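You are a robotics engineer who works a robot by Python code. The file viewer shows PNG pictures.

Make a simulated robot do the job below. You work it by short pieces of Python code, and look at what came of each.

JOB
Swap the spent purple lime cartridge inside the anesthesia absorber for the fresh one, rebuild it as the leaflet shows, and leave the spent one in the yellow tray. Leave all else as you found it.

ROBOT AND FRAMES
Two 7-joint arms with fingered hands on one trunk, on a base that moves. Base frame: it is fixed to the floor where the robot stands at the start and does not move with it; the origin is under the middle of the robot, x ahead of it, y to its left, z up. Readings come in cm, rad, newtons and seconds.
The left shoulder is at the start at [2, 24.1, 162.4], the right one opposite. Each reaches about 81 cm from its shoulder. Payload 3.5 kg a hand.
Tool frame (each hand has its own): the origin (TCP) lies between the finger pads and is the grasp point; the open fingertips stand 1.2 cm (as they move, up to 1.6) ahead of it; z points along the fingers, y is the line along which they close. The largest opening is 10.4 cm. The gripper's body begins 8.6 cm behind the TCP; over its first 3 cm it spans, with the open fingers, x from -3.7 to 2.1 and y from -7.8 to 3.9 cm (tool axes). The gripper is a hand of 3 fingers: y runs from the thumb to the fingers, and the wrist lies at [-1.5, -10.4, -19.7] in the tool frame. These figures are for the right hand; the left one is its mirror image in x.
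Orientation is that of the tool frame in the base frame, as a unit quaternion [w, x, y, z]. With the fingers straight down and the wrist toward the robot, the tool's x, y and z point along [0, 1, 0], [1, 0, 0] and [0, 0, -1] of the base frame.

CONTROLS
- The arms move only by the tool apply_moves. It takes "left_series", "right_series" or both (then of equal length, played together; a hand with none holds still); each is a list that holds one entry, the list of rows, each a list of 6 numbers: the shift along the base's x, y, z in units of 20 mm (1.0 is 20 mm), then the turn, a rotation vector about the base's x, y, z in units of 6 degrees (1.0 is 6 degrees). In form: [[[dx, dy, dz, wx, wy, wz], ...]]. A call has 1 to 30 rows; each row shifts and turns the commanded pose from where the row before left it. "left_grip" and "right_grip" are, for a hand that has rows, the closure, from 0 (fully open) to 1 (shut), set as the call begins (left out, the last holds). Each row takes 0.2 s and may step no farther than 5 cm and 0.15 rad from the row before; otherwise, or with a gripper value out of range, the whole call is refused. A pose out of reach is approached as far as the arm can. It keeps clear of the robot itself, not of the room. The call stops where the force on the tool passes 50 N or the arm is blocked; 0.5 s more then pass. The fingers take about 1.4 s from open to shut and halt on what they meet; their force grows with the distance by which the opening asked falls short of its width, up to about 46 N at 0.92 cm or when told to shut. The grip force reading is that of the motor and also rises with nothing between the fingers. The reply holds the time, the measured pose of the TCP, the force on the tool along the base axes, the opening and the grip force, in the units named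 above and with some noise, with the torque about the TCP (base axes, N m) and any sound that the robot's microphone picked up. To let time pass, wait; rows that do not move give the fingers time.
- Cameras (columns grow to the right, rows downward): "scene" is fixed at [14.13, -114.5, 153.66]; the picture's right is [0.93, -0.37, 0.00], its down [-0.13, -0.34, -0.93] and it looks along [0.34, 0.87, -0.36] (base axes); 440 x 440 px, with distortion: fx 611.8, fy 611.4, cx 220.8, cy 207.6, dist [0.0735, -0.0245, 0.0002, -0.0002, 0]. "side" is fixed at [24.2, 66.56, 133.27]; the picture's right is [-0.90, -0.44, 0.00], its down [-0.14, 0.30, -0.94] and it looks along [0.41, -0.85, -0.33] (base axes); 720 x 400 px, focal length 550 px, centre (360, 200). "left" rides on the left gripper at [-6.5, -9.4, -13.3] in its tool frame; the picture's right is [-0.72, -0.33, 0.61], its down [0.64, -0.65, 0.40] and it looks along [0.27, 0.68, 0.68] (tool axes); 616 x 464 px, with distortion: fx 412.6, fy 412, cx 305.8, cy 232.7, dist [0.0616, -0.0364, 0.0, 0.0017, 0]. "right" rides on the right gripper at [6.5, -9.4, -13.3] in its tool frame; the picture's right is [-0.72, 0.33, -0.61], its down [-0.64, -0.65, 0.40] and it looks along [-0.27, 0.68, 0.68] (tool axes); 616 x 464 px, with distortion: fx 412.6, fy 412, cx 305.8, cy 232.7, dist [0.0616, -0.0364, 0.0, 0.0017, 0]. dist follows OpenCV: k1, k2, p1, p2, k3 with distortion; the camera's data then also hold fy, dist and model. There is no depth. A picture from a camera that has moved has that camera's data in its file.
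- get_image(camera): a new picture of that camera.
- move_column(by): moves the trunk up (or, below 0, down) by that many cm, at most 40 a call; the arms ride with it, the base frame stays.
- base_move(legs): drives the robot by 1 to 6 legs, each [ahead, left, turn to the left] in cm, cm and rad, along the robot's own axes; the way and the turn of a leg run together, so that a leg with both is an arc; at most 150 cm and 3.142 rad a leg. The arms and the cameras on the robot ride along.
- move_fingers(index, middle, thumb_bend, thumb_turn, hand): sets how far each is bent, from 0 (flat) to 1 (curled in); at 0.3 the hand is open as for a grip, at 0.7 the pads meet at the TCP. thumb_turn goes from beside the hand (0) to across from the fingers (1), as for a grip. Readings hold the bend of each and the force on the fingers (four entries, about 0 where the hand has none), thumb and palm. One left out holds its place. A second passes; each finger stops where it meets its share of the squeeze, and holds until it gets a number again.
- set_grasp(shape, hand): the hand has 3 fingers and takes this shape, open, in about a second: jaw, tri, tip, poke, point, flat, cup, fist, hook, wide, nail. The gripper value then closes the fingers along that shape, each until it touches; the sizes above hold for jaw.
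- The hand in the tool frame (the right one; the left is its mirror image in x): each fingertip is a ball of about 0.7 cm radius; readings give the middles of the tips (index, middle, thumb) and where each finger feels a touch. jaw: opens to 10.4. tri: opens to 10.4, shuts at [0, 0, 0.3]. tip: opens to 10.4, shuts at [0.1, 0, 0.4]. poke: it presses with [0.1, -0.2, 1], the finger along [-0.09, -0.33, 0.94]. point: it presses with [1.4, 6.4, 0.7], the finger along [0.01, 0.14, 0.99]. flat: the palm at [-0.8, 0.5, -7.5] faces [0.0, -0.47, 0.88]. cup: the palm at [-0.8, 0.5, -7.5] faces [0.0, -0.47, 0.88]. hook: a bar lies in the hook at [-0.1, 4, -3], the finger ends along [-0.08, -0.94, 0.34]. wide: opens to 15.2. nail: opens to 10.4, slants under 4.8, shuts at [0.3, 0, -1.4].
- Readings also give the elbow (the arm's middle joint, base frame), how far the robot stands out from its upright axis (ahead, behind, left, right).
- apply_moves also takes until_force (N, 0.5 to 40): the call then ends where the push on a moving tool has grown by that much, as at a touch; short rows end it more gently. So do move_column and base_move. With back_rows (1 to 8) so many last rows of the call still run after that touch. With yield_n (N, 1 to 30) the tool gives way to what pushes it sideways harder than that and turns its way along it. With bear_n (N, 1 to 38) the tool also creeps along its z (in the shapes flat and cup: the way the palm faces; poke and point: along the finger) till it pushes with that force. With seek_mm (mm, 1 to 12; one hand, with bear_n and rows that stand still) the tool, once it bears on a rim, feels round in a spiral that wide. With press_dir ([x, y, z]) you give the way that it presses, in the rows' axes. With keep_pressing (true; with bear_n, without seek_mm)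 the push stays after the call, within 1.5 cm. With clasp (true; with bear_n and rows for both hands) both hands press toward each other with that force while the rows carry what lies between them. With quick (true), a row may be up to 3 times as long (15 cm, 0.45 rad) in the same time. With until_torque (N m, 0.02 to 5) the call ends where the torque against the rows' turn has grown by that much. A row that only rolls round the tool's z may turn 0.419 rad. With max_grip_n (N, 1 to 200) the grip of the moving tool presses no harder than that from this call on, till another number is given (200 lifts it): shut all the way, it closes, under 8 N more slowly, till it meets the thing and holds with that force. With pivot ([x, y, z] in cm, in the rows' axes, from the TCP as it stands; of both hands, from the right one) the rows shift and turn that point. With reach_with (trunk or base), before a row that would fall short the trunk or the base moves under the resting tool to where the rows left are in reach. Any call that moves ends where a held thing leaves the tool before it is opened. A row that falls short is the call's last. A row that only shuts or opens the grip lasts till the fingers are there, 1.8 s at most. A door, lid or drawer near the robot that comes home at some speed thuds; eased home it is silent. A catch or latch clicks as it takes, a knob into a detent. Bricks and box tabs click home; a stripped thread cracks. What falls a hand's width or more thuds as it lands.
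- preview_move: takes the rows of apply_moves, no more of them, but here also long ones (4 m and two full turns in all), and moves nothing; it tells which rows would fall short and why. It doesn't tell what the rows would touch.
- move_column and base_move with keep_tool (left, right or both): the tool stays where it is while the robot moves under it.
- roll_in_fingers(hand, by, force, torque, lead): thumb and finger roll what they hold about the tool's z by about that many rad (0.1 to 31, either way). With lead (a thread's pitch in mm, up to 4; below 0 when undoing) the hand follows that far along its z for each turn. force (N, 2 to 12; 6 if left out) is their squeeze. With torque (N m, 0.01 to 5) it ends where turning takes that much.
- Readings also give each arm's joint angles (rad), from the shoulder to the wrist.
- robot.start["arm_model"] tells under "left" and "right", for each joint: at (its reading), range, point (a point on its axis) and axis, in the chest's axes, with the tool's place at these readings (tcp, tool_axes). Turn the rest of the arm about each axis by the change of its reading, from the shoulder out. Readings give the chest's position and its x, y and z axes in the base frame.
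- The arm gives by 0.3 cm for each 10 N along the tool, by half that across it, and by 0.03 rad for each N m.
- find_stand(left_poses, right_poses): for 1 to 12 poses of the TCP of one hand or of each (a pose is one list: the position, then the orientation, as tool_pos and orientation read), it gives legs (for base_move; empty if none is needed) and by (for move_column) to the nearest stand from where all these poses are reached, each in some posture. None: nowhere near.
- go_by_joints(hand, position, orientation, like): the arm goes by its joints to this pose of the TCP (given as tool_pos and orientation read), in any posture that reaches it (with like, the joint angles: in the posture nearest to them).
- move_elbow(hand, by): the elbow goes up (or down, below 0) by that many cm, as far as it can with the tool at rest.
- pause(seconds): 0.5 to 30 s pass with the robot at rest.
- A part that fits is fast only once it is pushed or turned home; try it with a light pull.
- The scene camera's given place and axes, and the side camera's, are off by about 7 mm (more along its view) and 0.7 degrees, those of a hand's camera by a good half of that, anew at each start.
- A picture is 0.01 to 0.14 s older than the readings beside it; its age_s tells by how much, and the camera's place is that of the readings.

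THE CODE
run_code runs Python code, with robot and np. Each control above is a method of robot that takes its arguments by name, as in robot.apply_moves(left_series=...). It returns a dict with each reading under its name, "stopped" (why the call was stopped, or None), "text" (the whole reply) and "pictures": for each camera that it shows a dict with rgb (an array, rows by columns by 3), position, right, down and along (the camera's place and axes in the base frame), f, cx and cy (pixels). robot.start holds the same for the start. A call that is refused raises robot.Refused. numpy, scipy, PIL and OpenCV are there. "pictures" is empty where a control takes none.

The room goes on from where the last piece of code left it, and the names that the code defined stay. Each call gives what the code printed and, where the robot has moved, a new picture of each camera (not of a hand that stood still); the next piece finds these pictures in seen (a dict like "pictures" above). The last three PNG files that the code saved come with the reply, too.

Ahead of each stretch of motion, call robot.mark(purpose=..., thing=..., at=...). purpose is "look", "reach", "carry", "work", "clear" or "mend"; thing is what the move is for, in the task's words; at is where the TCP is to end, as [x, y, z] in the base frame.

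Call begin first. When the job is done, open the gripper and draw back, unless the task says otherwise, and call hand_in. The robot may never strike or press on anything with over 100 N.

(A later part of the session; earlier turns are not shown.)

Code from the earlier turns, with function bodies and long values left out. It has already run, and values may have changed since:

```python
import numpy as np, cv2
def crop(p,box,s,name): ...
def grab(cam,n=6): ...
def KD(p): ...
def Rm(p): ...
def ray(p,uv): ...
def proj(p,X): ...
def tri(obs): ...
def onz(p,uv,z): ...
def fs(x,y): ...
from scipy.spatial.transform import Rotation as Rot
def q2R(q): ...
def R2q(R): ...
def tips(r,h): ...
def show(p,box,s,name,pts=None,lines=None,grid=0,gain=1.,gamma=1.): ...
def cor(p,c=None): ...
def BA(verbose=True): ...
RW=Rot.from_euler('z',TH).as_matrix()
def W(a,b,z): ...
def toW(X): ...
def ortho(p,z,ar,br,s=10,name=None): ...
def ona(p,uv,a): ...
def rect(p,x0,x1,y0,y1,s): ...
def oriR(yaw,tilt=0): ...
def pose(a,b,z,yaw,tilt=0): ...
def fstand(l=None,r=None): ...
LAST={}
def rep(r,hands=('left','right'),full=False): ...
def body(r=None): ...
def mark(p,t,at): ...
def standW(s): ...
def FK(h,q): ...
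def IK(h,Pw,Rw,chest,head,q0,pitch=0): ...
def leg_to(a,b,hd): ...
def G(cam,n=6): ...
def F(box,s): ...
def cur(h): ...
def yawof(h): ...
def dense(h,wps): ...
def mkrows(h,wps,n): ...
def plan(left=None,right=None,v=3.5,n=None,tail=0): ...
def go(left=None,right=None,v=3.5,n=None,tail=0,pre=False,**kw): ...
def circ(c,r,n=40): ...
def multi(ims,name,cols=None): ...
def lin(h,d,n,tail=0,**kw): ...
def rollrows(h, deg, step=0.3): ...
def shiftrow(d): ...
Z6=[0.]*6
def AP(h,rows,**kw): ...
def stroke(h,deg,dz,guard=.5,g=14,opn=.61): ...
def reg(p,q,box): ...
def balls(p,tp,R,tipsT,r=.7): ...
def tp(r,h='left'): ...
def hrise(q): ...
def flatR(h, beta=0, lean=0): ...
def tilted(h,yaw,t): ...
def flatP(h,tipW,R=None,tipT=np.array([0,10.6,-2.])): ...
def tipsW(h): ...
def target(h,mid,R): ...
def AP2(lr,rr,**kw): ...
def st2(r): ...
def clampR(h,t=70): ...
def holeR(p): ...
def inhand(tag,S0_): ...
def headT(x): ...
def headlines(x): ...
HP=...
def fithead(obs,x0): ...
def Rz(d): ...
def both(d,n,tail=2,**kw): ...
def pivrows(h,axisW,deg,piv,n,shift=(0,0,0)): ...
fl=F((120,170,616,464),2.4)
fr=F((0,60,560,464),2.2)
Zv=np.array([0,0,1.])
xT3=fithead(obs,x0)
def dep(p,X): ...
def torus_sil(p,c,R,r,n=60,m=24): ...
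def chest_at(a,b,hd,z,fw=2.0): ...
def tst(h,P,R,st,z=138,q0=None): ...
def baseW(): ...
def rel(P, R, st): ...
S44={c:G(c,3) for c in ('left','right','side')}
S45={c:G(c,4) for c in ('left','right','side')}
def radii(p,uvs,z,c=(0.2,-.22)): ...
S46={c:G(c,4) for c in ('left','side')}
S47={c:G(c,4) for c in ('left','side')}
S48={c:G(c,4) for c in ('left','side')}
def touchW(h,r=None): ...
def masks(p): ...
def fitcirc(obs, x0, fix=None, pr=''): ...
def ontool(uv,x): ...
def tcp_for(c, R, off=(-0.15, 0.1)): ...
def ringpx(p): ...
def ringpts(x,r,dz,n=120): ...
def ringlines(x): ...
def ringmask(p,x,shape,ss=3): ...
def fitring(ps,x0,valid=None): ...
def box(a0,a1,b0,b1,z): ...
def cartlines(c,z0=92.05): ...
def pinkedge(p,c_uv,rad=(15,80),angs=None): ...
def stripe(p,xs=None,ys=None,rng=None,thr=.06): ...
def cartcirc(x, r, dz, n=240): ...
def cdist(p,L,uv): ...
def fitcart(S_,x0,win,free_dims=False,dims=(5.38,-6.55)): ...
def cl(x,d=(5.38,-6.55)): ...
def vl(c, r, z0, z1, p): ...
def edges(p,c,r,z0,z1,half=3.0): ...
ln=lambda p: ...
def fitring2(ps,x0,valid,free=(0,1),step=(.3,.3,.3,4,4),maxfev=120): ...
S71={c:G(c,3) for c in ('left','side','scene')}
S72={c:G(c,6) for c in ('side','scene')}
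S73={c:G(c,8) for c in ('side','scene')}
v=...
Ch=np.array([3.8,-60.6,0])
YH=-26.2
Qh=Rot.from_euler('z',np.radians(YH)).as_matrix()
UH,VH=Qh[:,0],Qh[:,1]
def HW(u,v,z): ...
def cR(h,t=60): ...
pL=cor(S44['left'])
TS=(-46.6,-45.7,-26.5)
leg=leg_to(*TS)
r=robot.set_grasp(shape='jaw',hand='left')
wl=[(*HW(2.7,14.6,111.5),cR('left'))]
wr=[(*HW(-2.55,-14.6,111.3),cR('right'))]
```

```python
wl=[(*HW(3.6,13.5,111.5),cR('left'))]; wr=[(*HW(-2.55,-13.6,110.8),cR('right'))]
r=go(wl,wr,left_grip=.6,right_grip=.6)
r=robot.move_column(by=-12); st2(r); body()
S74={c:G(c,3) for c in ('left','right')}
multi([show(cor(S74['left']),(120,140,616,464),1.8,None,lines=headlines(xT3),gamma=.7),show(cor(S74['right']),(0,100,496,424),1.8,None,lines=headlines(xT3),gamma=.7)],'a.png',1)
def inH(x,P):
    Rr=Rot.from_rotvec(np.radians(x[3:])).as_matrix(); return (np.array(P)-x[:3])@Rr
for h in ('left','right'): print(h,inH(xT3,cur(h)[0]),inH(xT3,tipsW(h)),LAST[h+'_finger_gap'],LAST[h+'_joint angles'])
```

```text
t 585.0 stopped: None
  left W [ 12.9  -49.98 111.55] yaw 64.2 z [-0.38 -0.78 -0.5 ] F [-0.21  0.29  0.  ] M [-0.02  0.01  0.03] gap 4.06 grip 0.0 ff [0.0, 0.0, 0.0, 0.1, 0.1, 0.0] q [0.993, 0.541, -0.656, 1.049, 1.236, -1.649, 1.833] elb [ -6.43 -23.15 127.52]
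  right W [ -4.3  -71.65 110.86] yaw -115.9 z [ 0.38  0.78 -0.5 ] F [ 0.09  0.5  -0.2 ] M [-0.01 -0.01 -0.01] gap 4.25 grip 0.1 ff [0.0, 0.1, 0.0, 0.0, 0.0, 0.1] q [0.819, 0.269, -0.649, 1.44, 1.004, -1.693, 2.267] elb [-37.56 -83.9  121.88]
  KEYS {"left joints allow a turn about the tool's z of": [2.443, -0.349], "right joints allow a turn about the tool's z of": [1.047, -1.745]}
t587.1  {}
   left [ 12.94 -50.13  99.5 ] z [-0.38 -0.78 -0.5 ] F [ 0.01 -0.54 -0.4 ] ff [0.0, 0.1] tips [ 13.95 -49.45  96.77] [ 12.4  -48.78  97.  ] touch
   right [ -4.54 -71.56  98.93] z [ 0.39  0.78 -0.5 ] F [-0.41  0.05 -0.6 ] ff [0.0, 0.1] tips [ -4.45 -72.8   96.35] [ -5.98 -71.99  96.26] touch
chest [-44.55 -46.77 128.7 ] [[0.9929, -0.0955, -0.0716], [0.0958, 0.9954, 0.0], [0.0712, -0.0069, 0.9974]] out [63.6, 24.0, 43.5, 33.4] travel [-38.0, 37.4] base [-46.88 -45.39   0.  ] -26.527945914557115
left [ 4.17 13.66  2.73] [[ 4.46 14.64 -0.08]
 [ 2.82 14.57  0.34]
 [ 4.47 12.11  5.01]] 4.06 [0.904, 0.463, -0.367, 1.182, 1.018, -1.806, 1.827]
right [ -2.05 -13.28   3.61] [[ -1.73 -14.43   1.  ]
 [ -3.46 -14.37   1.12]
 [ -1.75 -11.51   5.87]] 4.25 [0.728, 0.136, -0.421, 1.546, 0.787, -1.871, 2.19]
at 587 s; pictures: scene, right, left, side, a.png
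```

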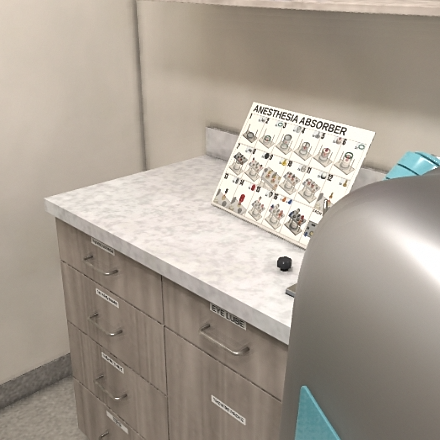

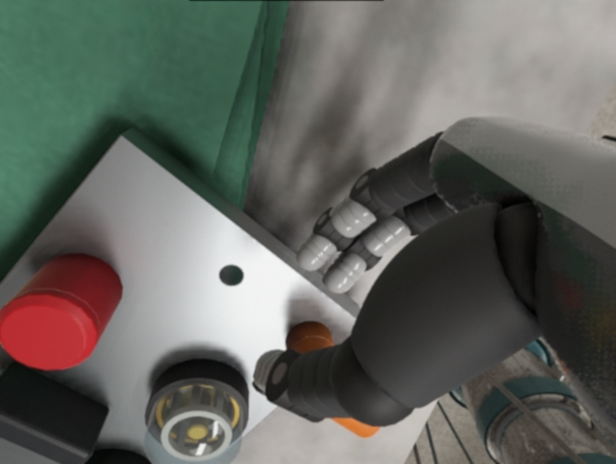

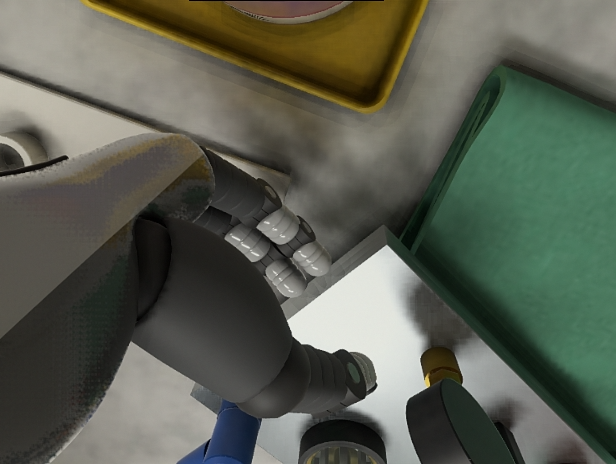

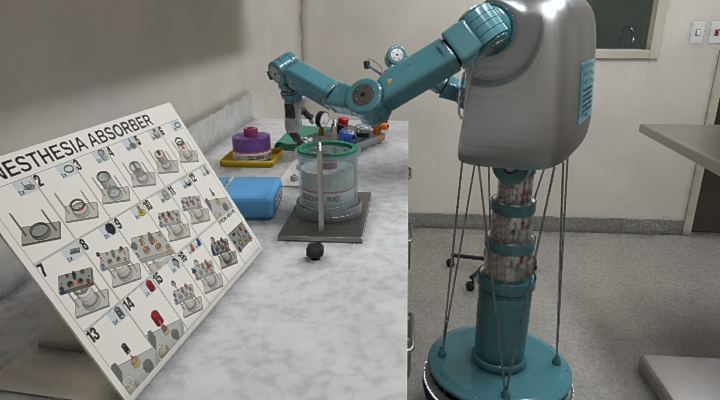

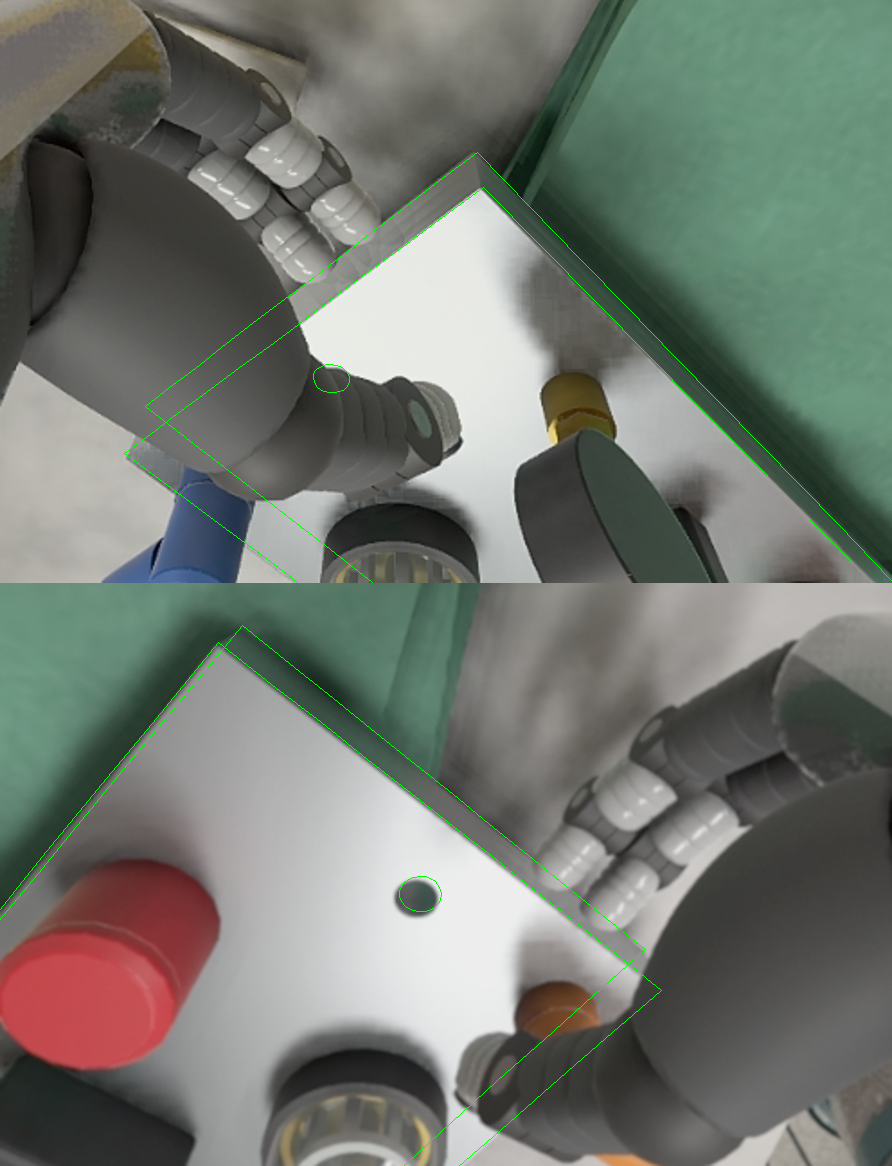

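```python
wl=[(*HW(3.6,13.0,97.6),cR('left')),(*HW(3.6,12.85,96.45),cR('left')),(*HW(3.25,12.0,96.25),cR('left')),(*HW(2.85,11.05,96.2),cR('left'))]
wr=[(*HW(-2.55,-13.3,96.25),cR('right'))]
r=go(wl,wr,n=12,tail=2,until_force=7); st2(r)
for h in ('left','right'): print(h,inH(xT3,cur(h)[0]),inH(xT3,tipsW(h)),LAST[h+'_finger_gap'])
S75={c:G(c,2) for c in ('left','right')}
multi([show(cor(S75['left']),(120,140,616,464),1.8,None,lines=headlines(xT3),gamma=.7),show(cor(S75['right']),(0,60,496,384),1.8,None,lines=headlines(xT3),gamma=.7)],'a.png',1)
```

```text
t 590.8 stopped: None
  left W [ 11.28 -51.95  96.28] yaw 63.6 z [-0.38 -0.77 -0.51] F [ 0.52 -0.31  5.3 ] M [ 0.28 -0.11 -0.04] gap 4.06 grip 0.1 ff [0.1, 6.9, 0.1, 0.1, 0.0, 0.1] q [0.843, 0.422, -0.389, 1.201, 0.983, -1.744, 1.843] elb [ -7.91 -25.35 110.16]
  right W [ -4.23 -71.42  96.04] yaw -116.0 z [ 0.38  0.78 -0.5 ] F [ 0.19 -0.07  0.2 ] M [-0.01 -0.02  0.01] gap 4.25 grip 0.1 ff [0.1, 0.0, 0.0, 0.0, 0.0, 0.0] q [0.757, 0.237, -0.59, 1.499, 0.904, -1.712, 2.244] elb [-37.66 -83.16 107.07]
  KEYS {'left_mean force': [0.93, 0.51, 4.1], 'left_touch': [None, [1.14, 5.5, -2.29], None], 'right_mean force': [0.05, 0.13, -0.15], "left joints allow a turn about the tool's z of": [2.443, -0.524], "right joints allow a turn about the tool's z of": [1.222, -1.745]}
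t590.8  {}
   left [ 11.28 -51.95  96.28] z [-0.38 -0.77 -0.51] F [1.05 0.14 4.1 ] ff [0.1, 6.9] tips [ 12.29 -51.26  93.56] [ 10.73 -50.48  93.62] touch [ 12.37 -47.18  92.7 ]
   right [ -4.23 -71.42  96.04] z [ 0.38  0.78 -0.5 ] F [ 0.09  0.1  -0.15] ff [0.1, 0.0] tips [ -4.17 -72.68  93.46] [ -5.7  -71.87  93.38] touch
left [ 3.13 11.2  -0.33] [[ 3.41 12.2  -3.13]
 [ 1.69 12.21 -2.87]
 [ 3.42  9.64  1.95]] 4.06
right [ -2.17 -13.1    0.71] [[ -1.86 -14.26  -1.89]
 [ -3.59 -14.21  -1.77]
 [ -1.88 -11.31   2.96]] 4.25
at 591 s; pictures: scene, right, left, side, a.png
```

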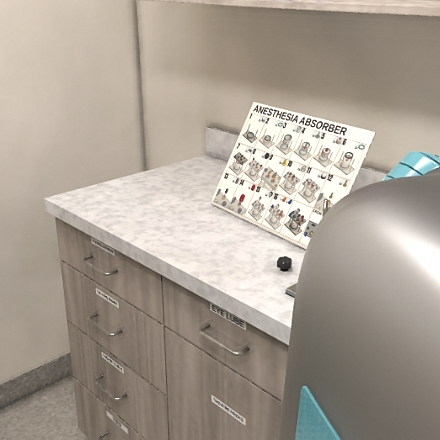

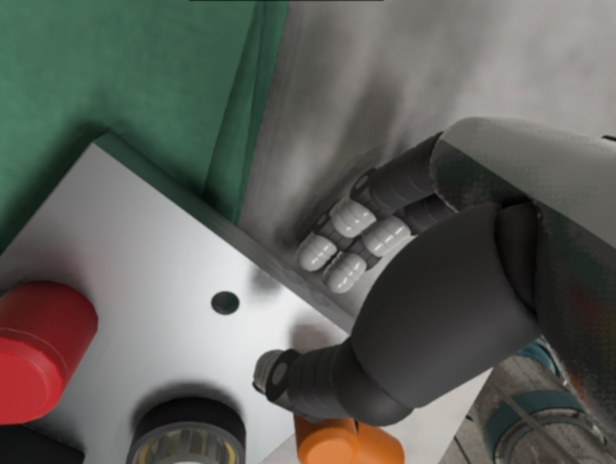

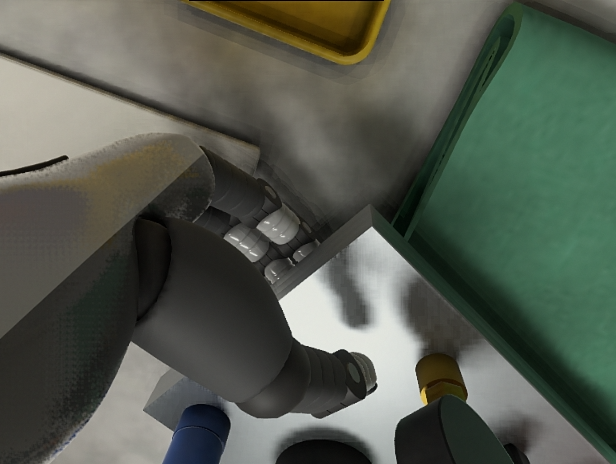

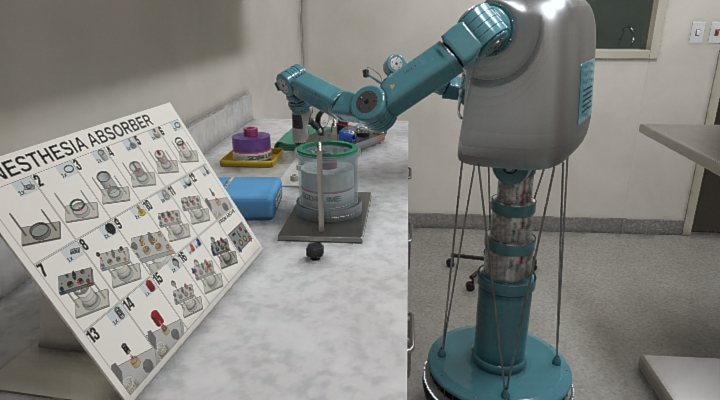

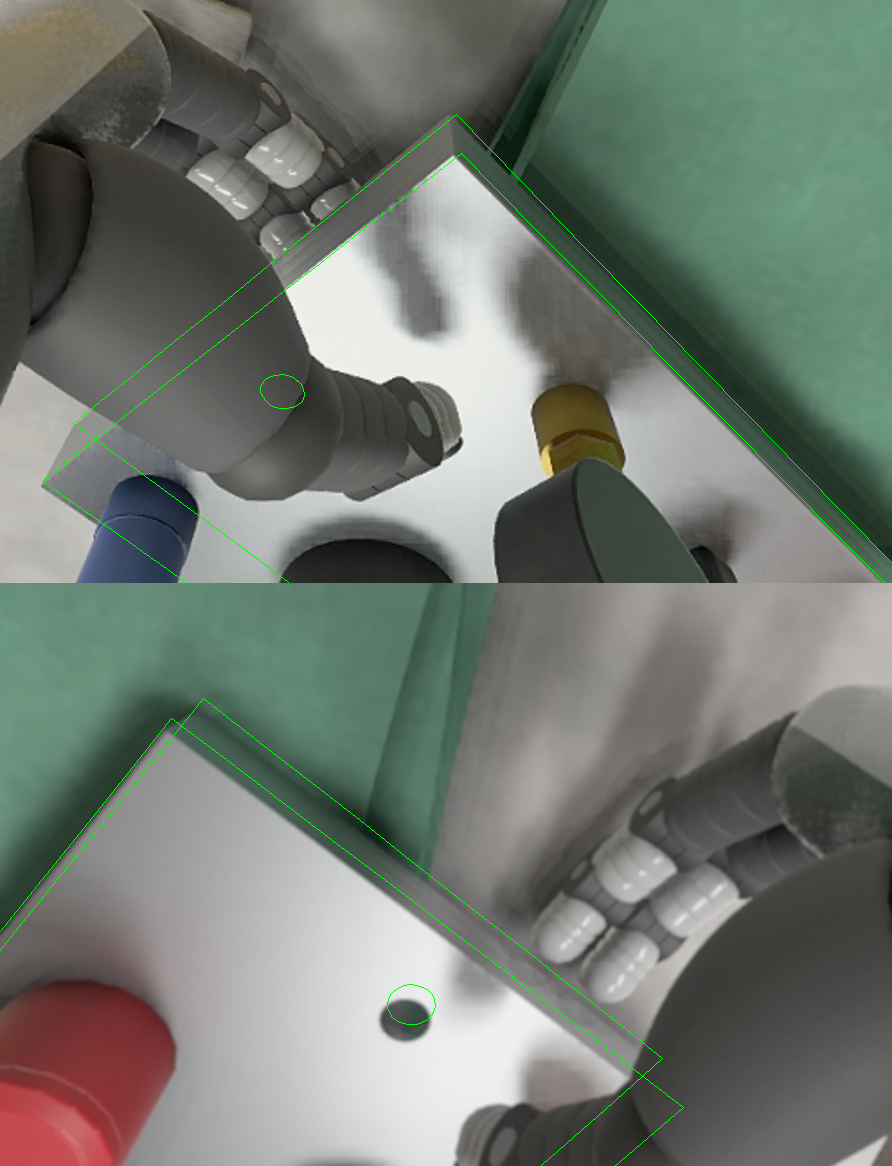

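```python
rows=[shiftrow(-VH*.15),shiftrow(-VH*.15),Z6]+[shiftrow(-Zv*.12)]*5+[Z6]*2
r=AP('left',rows,grip=1.,max_grip_n=16); st2(r); print(r['left_finger forces'],r['left_finger_gap'],tipsW('left'))
S76={c:G(c,2) for c in ('left','right')}
show(cor(S76['left']),(120,170,616,464),2.4,'a.png',grid=20,gamma=.7)
show(cor(S76['right']),(0,60,560,464),2.2,'b.png',grid=20,gamma=.7)
```

```text
t592.9 [ 11.25 -52.16  96.05] yaw 63.5 F [ 0.49  1.53 12.4 ] M [ 0.58 -0.13 -0.06] gap 2.5 g 16.2 q [ 0.84  0.42 -0.39  1.2   0.97 -1.74  1.84]   []
t592.9  {}
   left [ 11.25 -52.16  96.05] z [-0.38 -0.77 -0.51] F [ 1.59  1.62 12.11] ff [8.5, 19.9] tips [ 12.14 -51.65  93.9 ] [ 10.66 -50.86  93.66] touch [ 12.35 -51.28  94.31] [ 12.39 -47.2   92.58] [ 10.96 -52.85  96.41]
   right [ -4.27 -71.42  96.05] z [ 0.38  0.78 -0.5 ] F [ 0.48  0.37 -0.31] ff [0.0, 0.1] tips [ -4.21 -72.67  93.47] [ -5.74 -71.86  93.39] touch
[8.5, 19.9, 0.1, 0.0, 13.9, 0.1] 2.5 [[ 12.14 -51.65  93.9 ]
 [ 10.66 -50.86  93.66]
 [ 10.96 -52.91  96.97]]
at 593 s; pictures: scene, left, side, a.png, b.png
```

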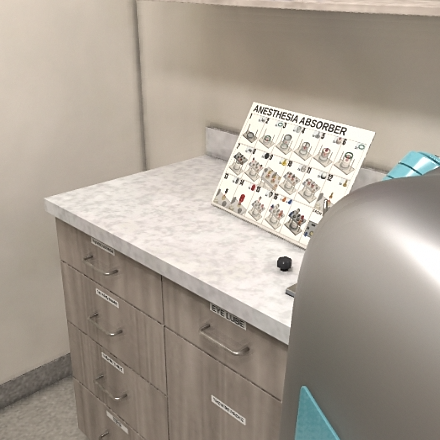

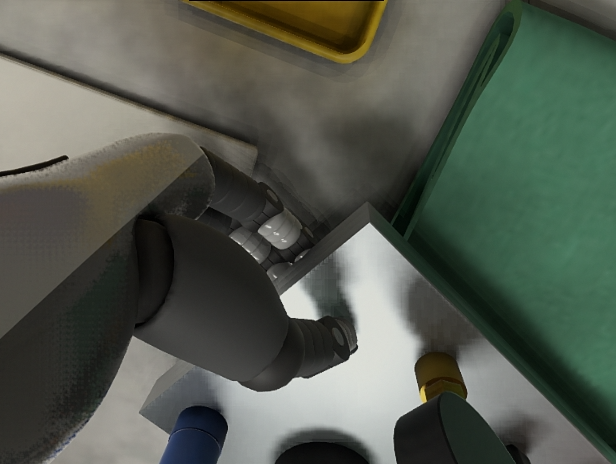

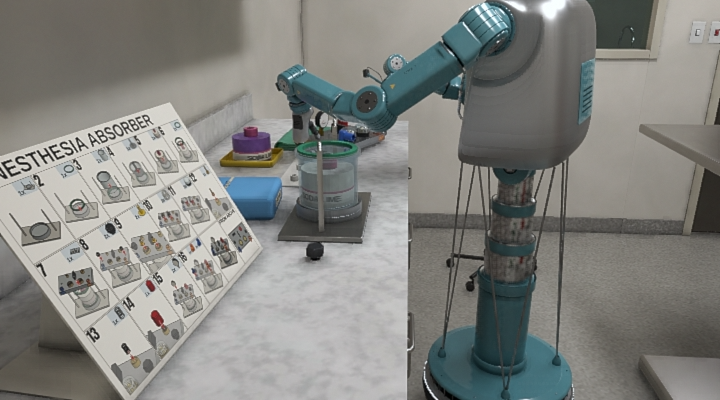

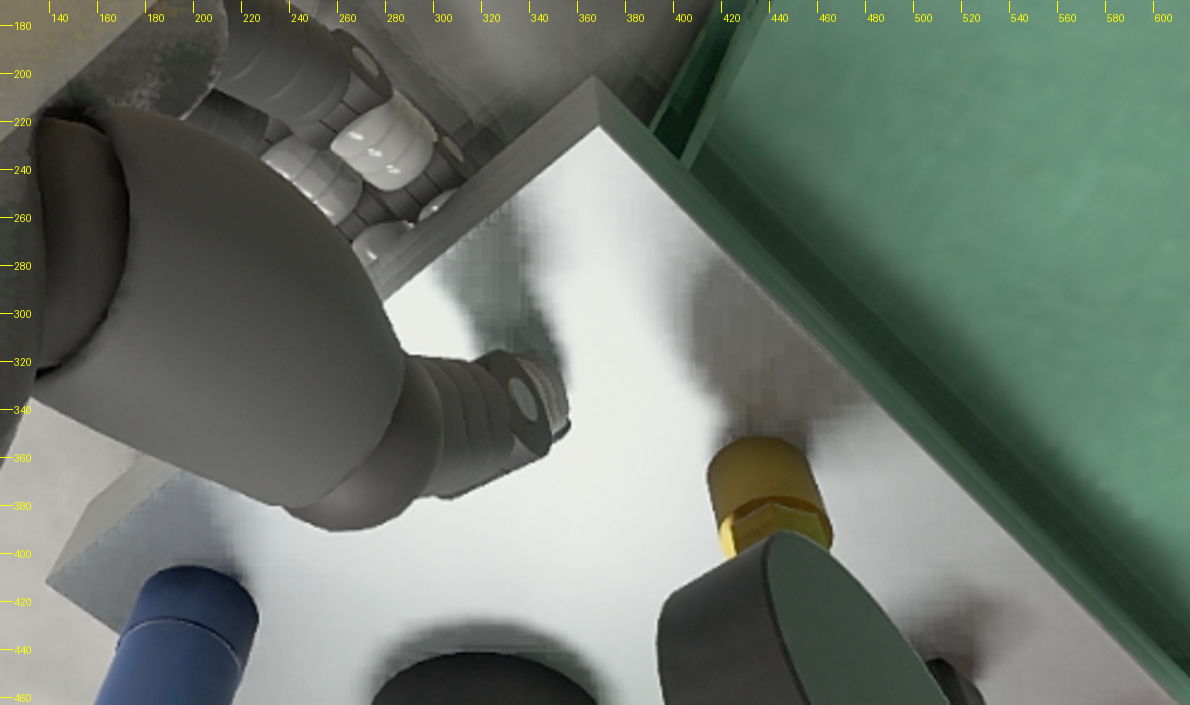

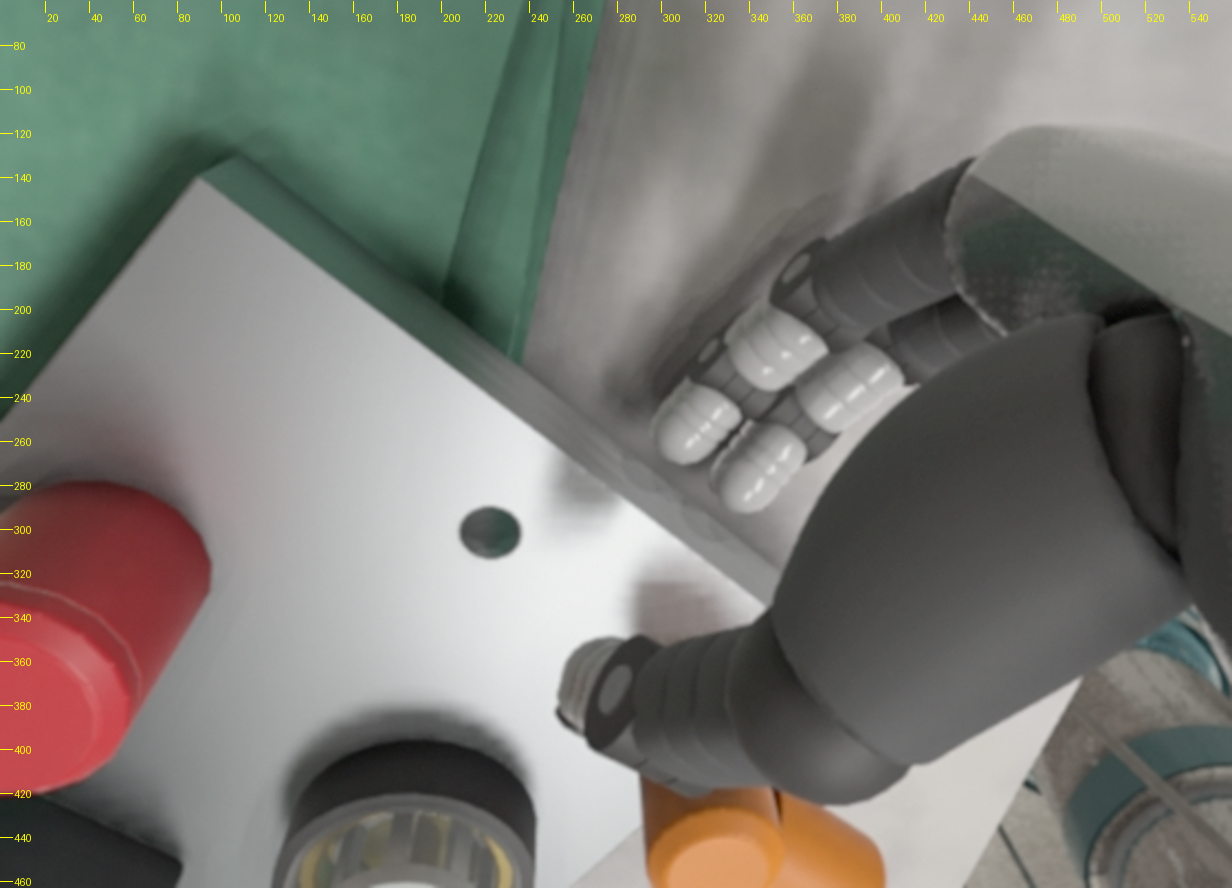

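```python
print(LAST['left_bend'],LAST['left_fingertips'])
r=AP('left',[shiftrow(Zv*.25),shiftrow(Zv*.25)])
r=robot.move_fingers(hand='left',index=.55,middle=.555); st2(r); print(r['left_bend'],r['left_fingertips'],r['left_finger forces'])
r=robot.move_fingers(hand='left',thumb_bend=.74); st2(r); print(r['left_bend'],r['left_fingertips'],r['left_finger forces'])
S77={c:G(c,2) for c in ('left','right')}
show(cor(S77['left']),(120,170,616,464),2.4,'a.png',grid=20,gamma=.7)
show(cor(S77['right']),(0,60,560,464),2.2,'b.png',grid=20,gamma=.7)
```

```text
[0.58, 0.56, 0.66, 1.0] [[-0.57, 2.29, 0.37], [1.11, 2.51, 0.45], [-0.08, -1.2, 0.22]]
t593.5 [ 11.23 -52.19  96.1 ] yaw 63.7 F [1.41 0.31 3.1 ] M [ 0.04 -0.06 -0.05] gap 2.47 g 15.9 q [ 0.84  0.42 -0.39  1.2   0.98 -1.74  1.85]   []
t594.8  {}
   left [ 11.14 -52.3   96.25] z [-0.38 -0.78 -0.5 ] F [-0.55 -1.15  5.44] ff [6.3, 12.6] tips [ 12.12 -51.44  93.46] [ 10.69 -50.76  93.26] touch [ 12.35 -51.04  93.97] [ 12.36 -47.12  92.55] [ 11.1  -52.49  96.12]
   right [ -4.26 -71.44  96.04] z [ 0.38  0.78 -0.5 ] F [ 0.11 -0.19 -0.1 ] ff [0.0, 0.0] tips [ -4.19 -72.7   93.46] [ -5.73 -71.89  93.39] touch
[0.52, 0.51, 0.65, 1.0] [[-0.5, 3.02, 0.36], [1.08, 3.18, 0.48], [-0.02, -0.54, -0.02]] [6.3, 12.6, 0.0, 0.1, 8.9, 0.0]
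t595.7  {}
   left [ 11.18 -52.26  96.27] z [-0.38 -0.78 -0.5 ] F [-0.2  -1.55  5.9 ] ff [7.2, 8.7] tips [ 12.15 -51.42  93.47] [ 10.73 -50.74  93.27] touch [ 12.34 -50.94  94.02] [ 12.38 -47.09  92.56] [ 11.   -52.63  96.13]
   right [ -4.25 -71.44  96.04] z [ 0.38  0.78 -0.5 ] F [-0.32  0.04  0.35] ff [0.1, 0.0] tips [ -4.18 -72.69  93.46] [ -5.71 -71.89  93.39] touch
[0.52, 0.51, 0.71, 1.0] [[-0.5, 3.02, 0.36], [1.08, 3.18, 0.48], [0.02, -0.49, 0.23]] [7.2, 8.7, 0.1, 0.0, 10.9, 0.1]
at 596 s; pictures: scene, left, side, a.png, b.png
```

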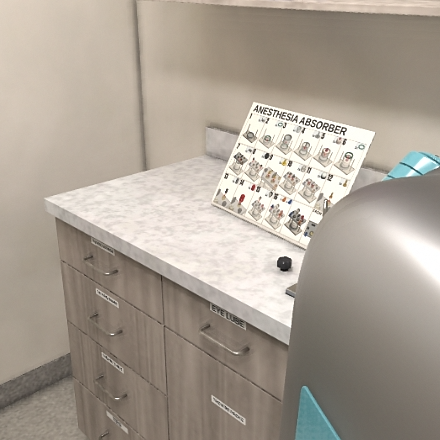

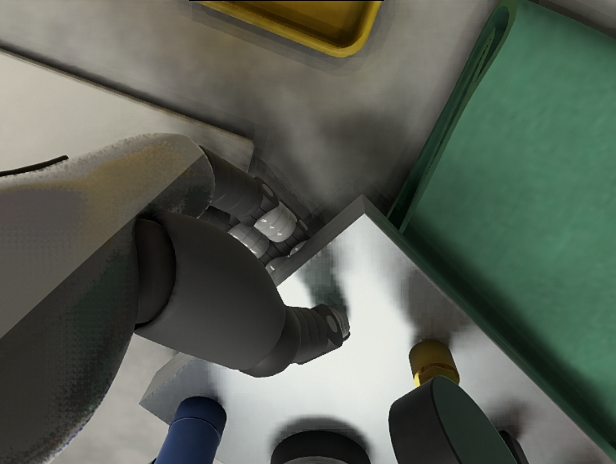

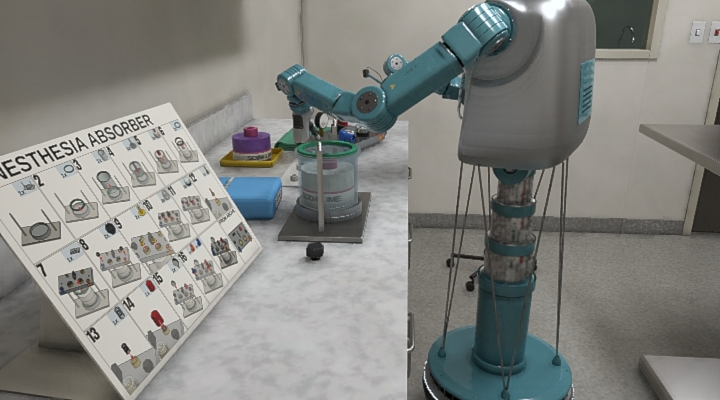

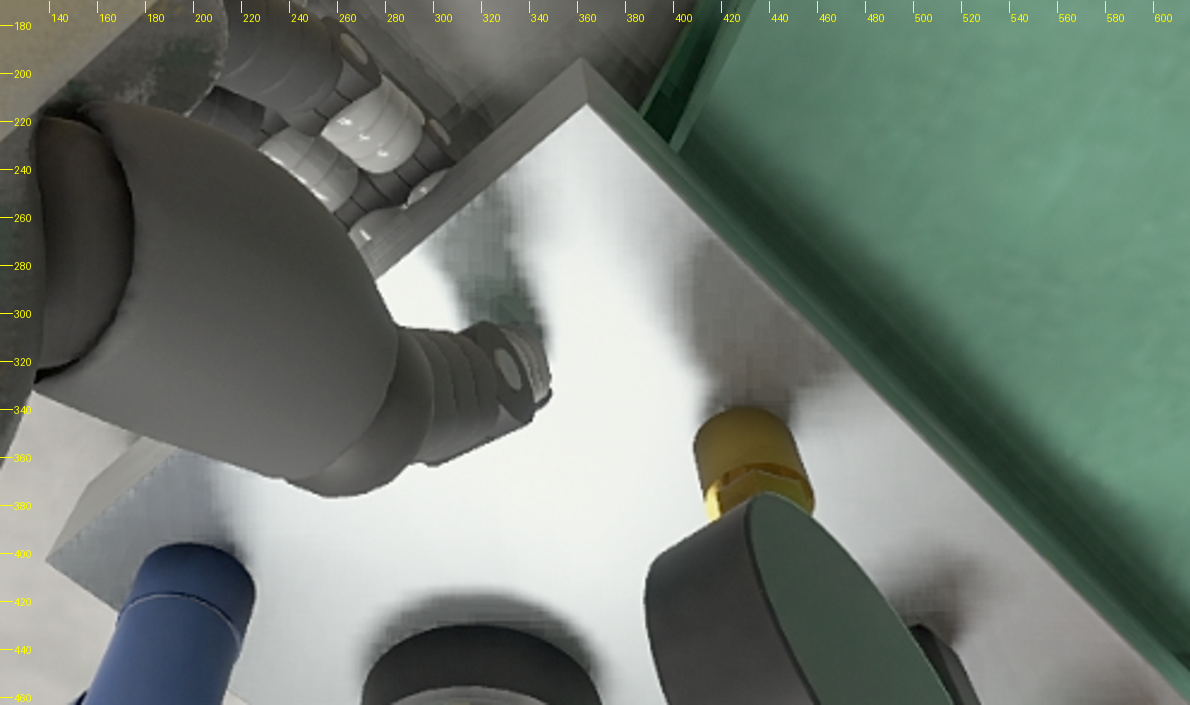

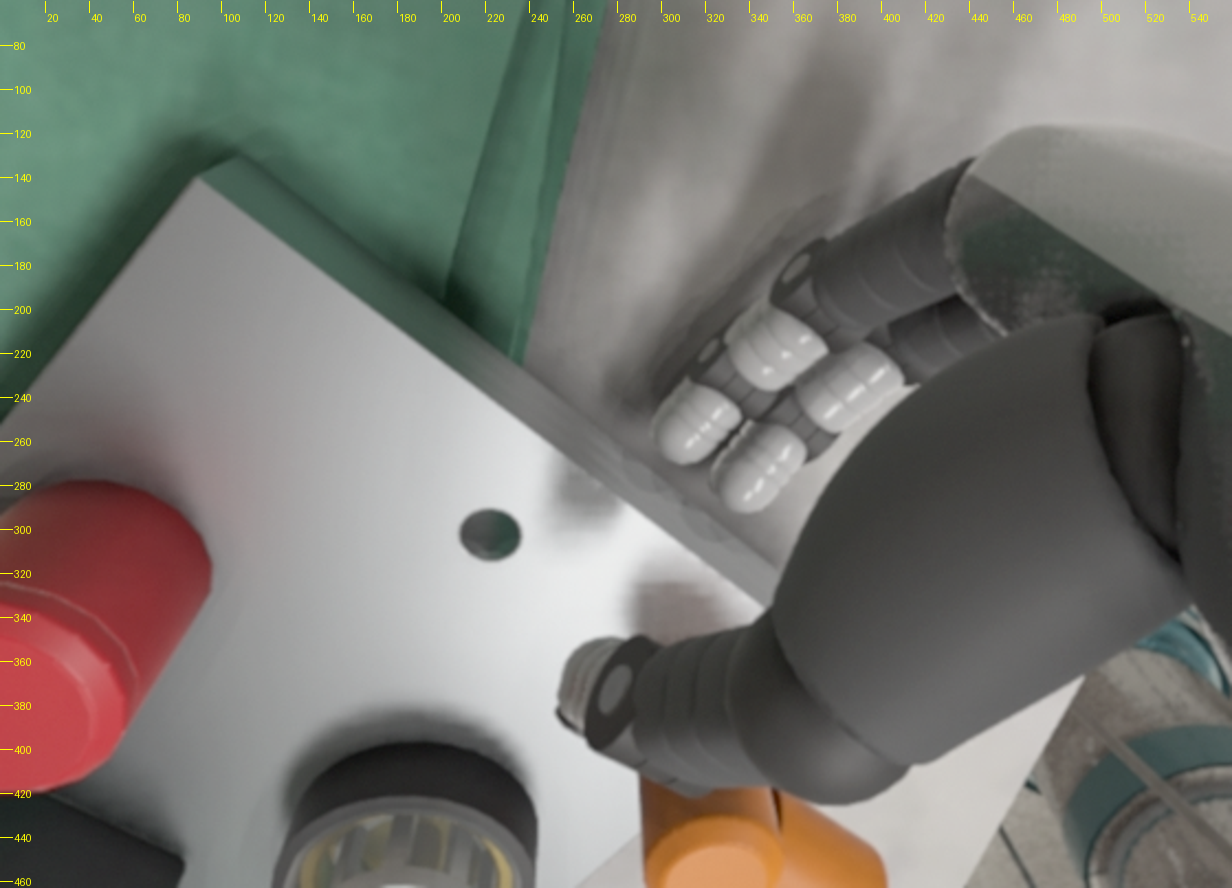

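```python
obs=[(S76['left'],'BLt',fl(599,127)),(S76['left'],'BLb',fl(594,75)),(S76['left'],'FLt',fl(46,582)),(S76['left'],'FLb',fl(88,503)),
(S76['right'],'BRt',fr(197,177)),(S76['right'],'BRb',fr(238,155)),(S76['right'],'hR',fr(490,532))]
xa=fithead(obs,xT3)
obs=[(S77['left'],'BLt',fl(587,104)),(S77['left'],'BLb',fl(582,58)),(S77['left'],'FLt',fl(46,561)),(S77['left'],'FLb',fl(87,486)),
(S77['right'],'BRt',fr(196,177)),(S77['right'],'BRb',fr(238,154)),(S77['right'],'hR',fr(490,534))]
xb=fithead(obs,xT3)
for x in (xa,xb):
    print(Rot.from_rotvec(np.radians(x[3:])).as_euler('ZYX',degrees=True),[ (k,toW(headT(x)(np.array(HP[k],float))[0])[2].round(2)) for k in ('BLb','FLb','BRb','FRb')], toW(headT(x)(np.array([-2.7,-12.93,-2.08]))[0]))
S77['side']=G('side',6)
multi([show(cor(S44['side']),(335,108,400,150),14,None,gamma=.8),show(cor(S77['side']),(335,108,400,150),14,None,gamma=.8,lines=headlines(xb))],'c.png',1)
```

```text
head [  3.54 -60.49  96.13  -0.91  -5.54 -26.03] res [-0.1 -0.7  0.1  1.3 -2.3 -1.6 -1.2 -0.2 -1.6 -0.2  0.6 -2.2  2.4 -0. ]
head [  3.48 -60.6   96.22  -1.72  -4.8  -25.9 ] res [-0.4 -0.2 -0.   0.7 -3.1 -2.  -2.1 -1.  -2.3 -1.3  0.9 -3.2  3.8  0.8]
[-26.07  -5.55   0.36] [('BLb', np.float64(94.86)), ('FLb', np.float64(93.41)), ('BRb', np.float64(94.7)), ('FRb', np.float64(93.25))] [ -4.36 -71.    93.71]
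[-25.89  -5.02  -0.59] [('BLb', np.float64(94.67)), ('FLb', np.float64(93.35)), ('BRb', np.float64(94.93)), ('FRb', np.float64(93.62))] [ -4.44 -71.15  94.04]
at 596 s; pictures: c.png
```

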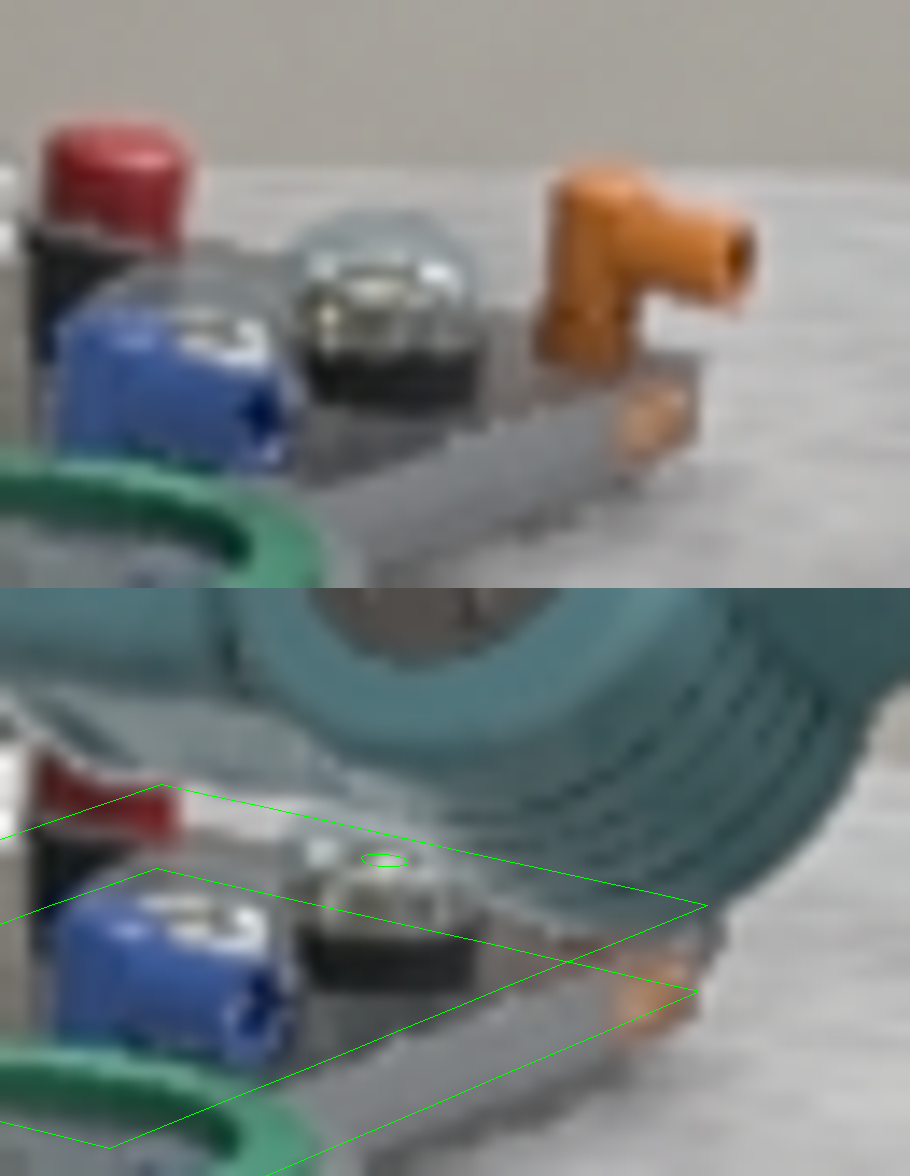

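```python
r=go(right=[(*HW(-2.4,-12.35,95.3),cR('right',44))],n=6,right_grip=.56); print(tipsW('right'),touchW('right',r))
r=AP('right',[shiftrow(VH*.26)]*9+[Z6],until_force=12); st2(r); print(r['right_finger forces'])
print(inH(xT3,tipsW('right')))
S78={c:G(c,2) for c in ('left','right','side')}
multi([show(cor(S78['right']),(0,60,496,400),1.8,None,gamma=.7),show(cor(S78['side']),(335,108,400,150),13.7,None,gamma=.8)],'a.png',1)
```

```text
t 597.3 stopped: None
  right W [ -3.79 -70.55  95.55] yaw -116.3 z [ 0.31  0.62 -0.72] F [ 1.    0.36 -0.6 ] M [-0.    0.04  0.01] gap 4.54 grip 0.1 ff [0.0, 0.0, 0.0, 0.0, 0.1, 0.0] q [0.937, 0.208, -0.862, 1.431, 0.86, -1.785, 2.419] elb [-33.75 -83.64 110.69]
  KEYS {'left_touch': [[-0.43, 2.88, -0.32], [1.17, 5.84, -2.6], [0.01, -0.07, 0.39]], "right joints allow a turn about the tool's z of": [1.222, -3.84]}
[[ -4.06 -72.55  93.17]
 [ -5.55 -71.76  93.2 ]
 [ -2.73 -68.46  97.36]] None
t599.9 [ -2.96 -68.67  95.34] yaw -116.5 F [-1.61 -2.49 -5.  ] M [ 0.07 -0.04 -0.03] gap 4.65 g 0.0 q [ 1.02  0.2  -1.    1.38  0.95 -1.71  2.5 ]   []
t599.9  {}
   left [ 11.24 -52.27  96.28] z [-0.39 -0.78 -0.5 ] F [0.22 0.56 6.1 ] ff [8.2, 11.7] tips [ 12.27 -51.34  93.39] [ 10.61 -50.95  93.27] touch [ 12.51 -50.89  93.97] [ 12.44 -47.18  92.67] [ 11.1  -52.64  96.09]
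   right [ -2.96 -68.67  95.34] z [ 0.31  0.63 -0.72] F [-1.61 -2.49 -5.  ] ff [4.4, 1.3] tips [ -3.32 -70.75  92.86] [ -4.72 -69.86  92.98] touch [ -3.65 -71.54  93.79] [ -4.97 -69.97  93.6 ]
[4.4, 1.3, 0.0, 0.0, 0.0, 0.1]
[[ -2.02 -12.18  -2.54]
 [ -3.64 -11.99  -2.23]
 [ -2.12  -7.63   1.86]]
at 600 s; pictures: scene, right, side, a.png
```

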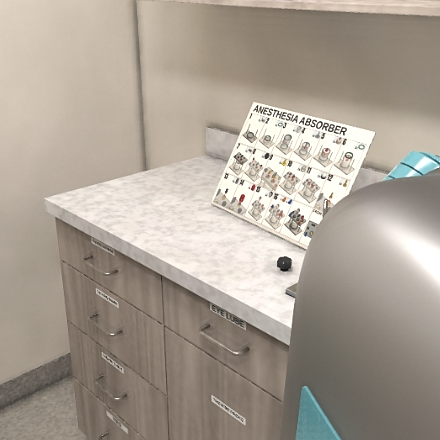

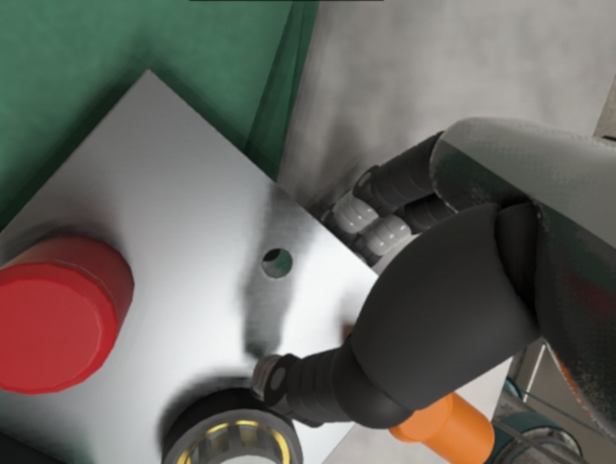

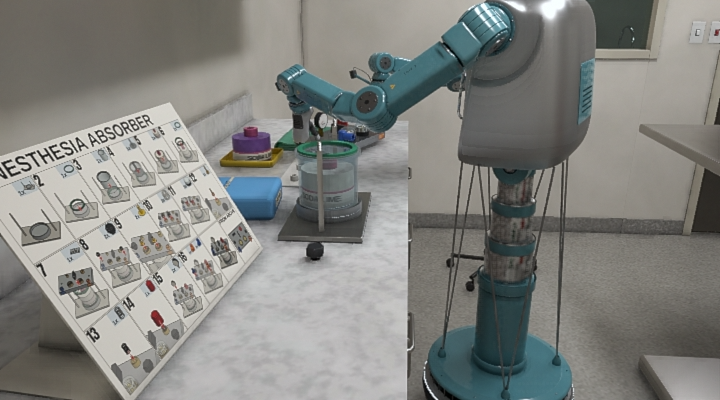

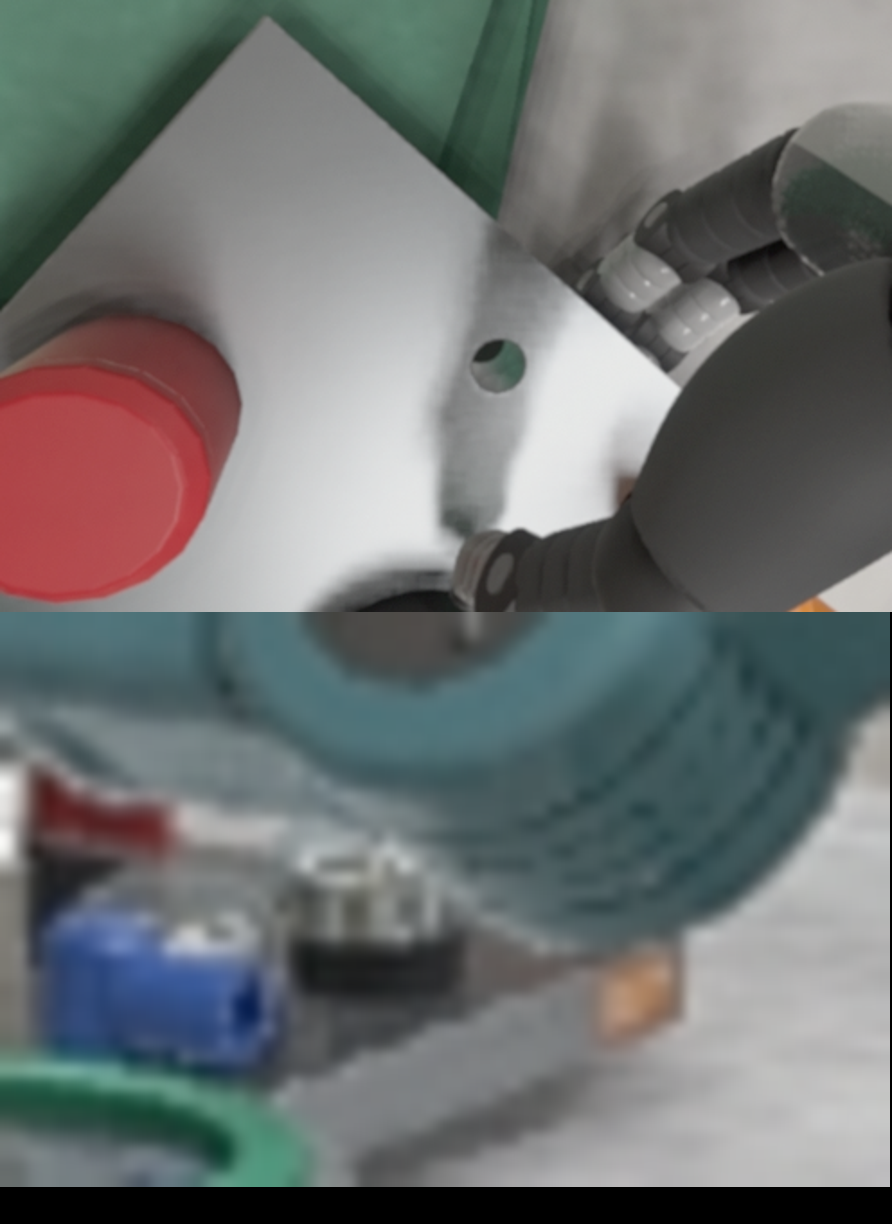

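```python
piv=HW(-2.4,-13.6,92.85)
sg=1 if (Rot.from_rotvec(UH*np.radians(16)).apply(cur('right')[1][:,2]@RW))[2]>-0.6 else -1
rows=pivrows('right',UH,sg*16,piv,6,shift=VH*.25+Zv*.15)
r=AP('right',rows+[Z6]); st2(r); print(r['right_finger forces'],inH(xT3,tipsW('right')))
r=AP2([shiftrow(Zv*.1)]+[Z6]*5,[Z6]*6,left_grip=1.,right_grip=1.,max_grip_n=30)
for h in ('left','right'): print(h,r[h+'_finger forces'],r[h+'_fingertips'],r[h+'_finger_gap'],r[h+'_grip_force'],inH(xT3,tipsW(h)))
S79={c:G(c,2) for c in ('left','right','side')}
multi([show(cor(S79['left']),(120,140,616,464),1.8,None,gamma=.7),show(cor(S79['right']),(0,40,496,400),1.8,None,gamma=.7)],'a.png',1)
```

```text
t601.6 [ -3.19 -69.09  96.31] yaw -116.6 F [-0.29 -2.14 -5.4 ] M [ 0.05 -0.02 -0.02] gap 4.59 g 0.2 q [ 0.89  0.31 -0.84  1.47  1.07 -1.55  2.38]   []
t601.6  {}
   left [ 11.24 -52.26  96.27] z [-0.39 -0.78 -0.5 ] F [ 0.22 -1.37  6.  ] ff [9.3, 13.8] tips [ 12.28 -51.33  93.38] [ 10.62 -50.94  93.26] touch [ 12.57 -50.63  93.85] [ 12.46 -47.1   92.66] [ 11.02 -52.55  96.11]
   right [ -3.19 -69.09  96.31] z [ 0.38  0.78 -0.5 ] F [-0.29 -2.14 -5.4 ] ff [4.6, 1.7] tips [ -3.17 -70.4   93.53] [ -4.69 -69.69  93.38] touch [ -3.49 -71.38  94.08] [ -4.69 -69.68  93.97]
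[4.6, 1.7, 0.1, 0.0, 0.0, 0.1] [[ -1.96 -11.78  -1.88]
 [ -3.65 -11.81  -1.84]
 [ -1.96  -8.72   3.43]]
t603.2  {}
   left [ 11.23 -52.23  96.24] z [-0.39 -0.78 -0.5 ] F [ 2.14 -0.57  2.37] ff [18.1, 16.8] tips [ 12.17 -51.44  93.57] [ 10.69 -50.82  93.47] touch [ 12.54 -50.99  93.94] [ 10.63 -50.87  93.91] [ 11.11 -52.5   96.21]
   right [ -3.04 -69.09  96.4 ] z [ 0.38  0.78 -0.5 ] F [-0.47 -0.5  -4.23] ff [0.9, 4.2] tips [ -3.05 -70.68  93.1 ] [ -4.63 -69.56  93.33] touch [ -3.5  -71.58  93.98] [ -4.64 -69.7   93.82]
left [18.1, 16.8, 0.1, 0.1, 28.3, 0.0] [[-0.49, 2.87, 0.35], [1.11, 2.91, 0.48], [0.06, -0.4, 0.07]] 2.51 30.0 [[ 3.39 11.98 -3.1 ]
 [ 1.79 11.89 -3.02]
 [ 3.18 10.69 -0.04]]
right [0.9, 4.2, 0.0, 0.1, 0.0, 0.0] [[0.69, 3.58, 0.4], [-1.22, 3.22, 0.56], [-0.05, -1.39, 0.27]] 3.33 0.2 [[ -1.78 -11.99  -2.33]
 [ -3.66 -11.67  -1.89]
 [ -2.02  -9.51   2.03]]
at 604 s; pictures: scene, right, left, side, a.png
```

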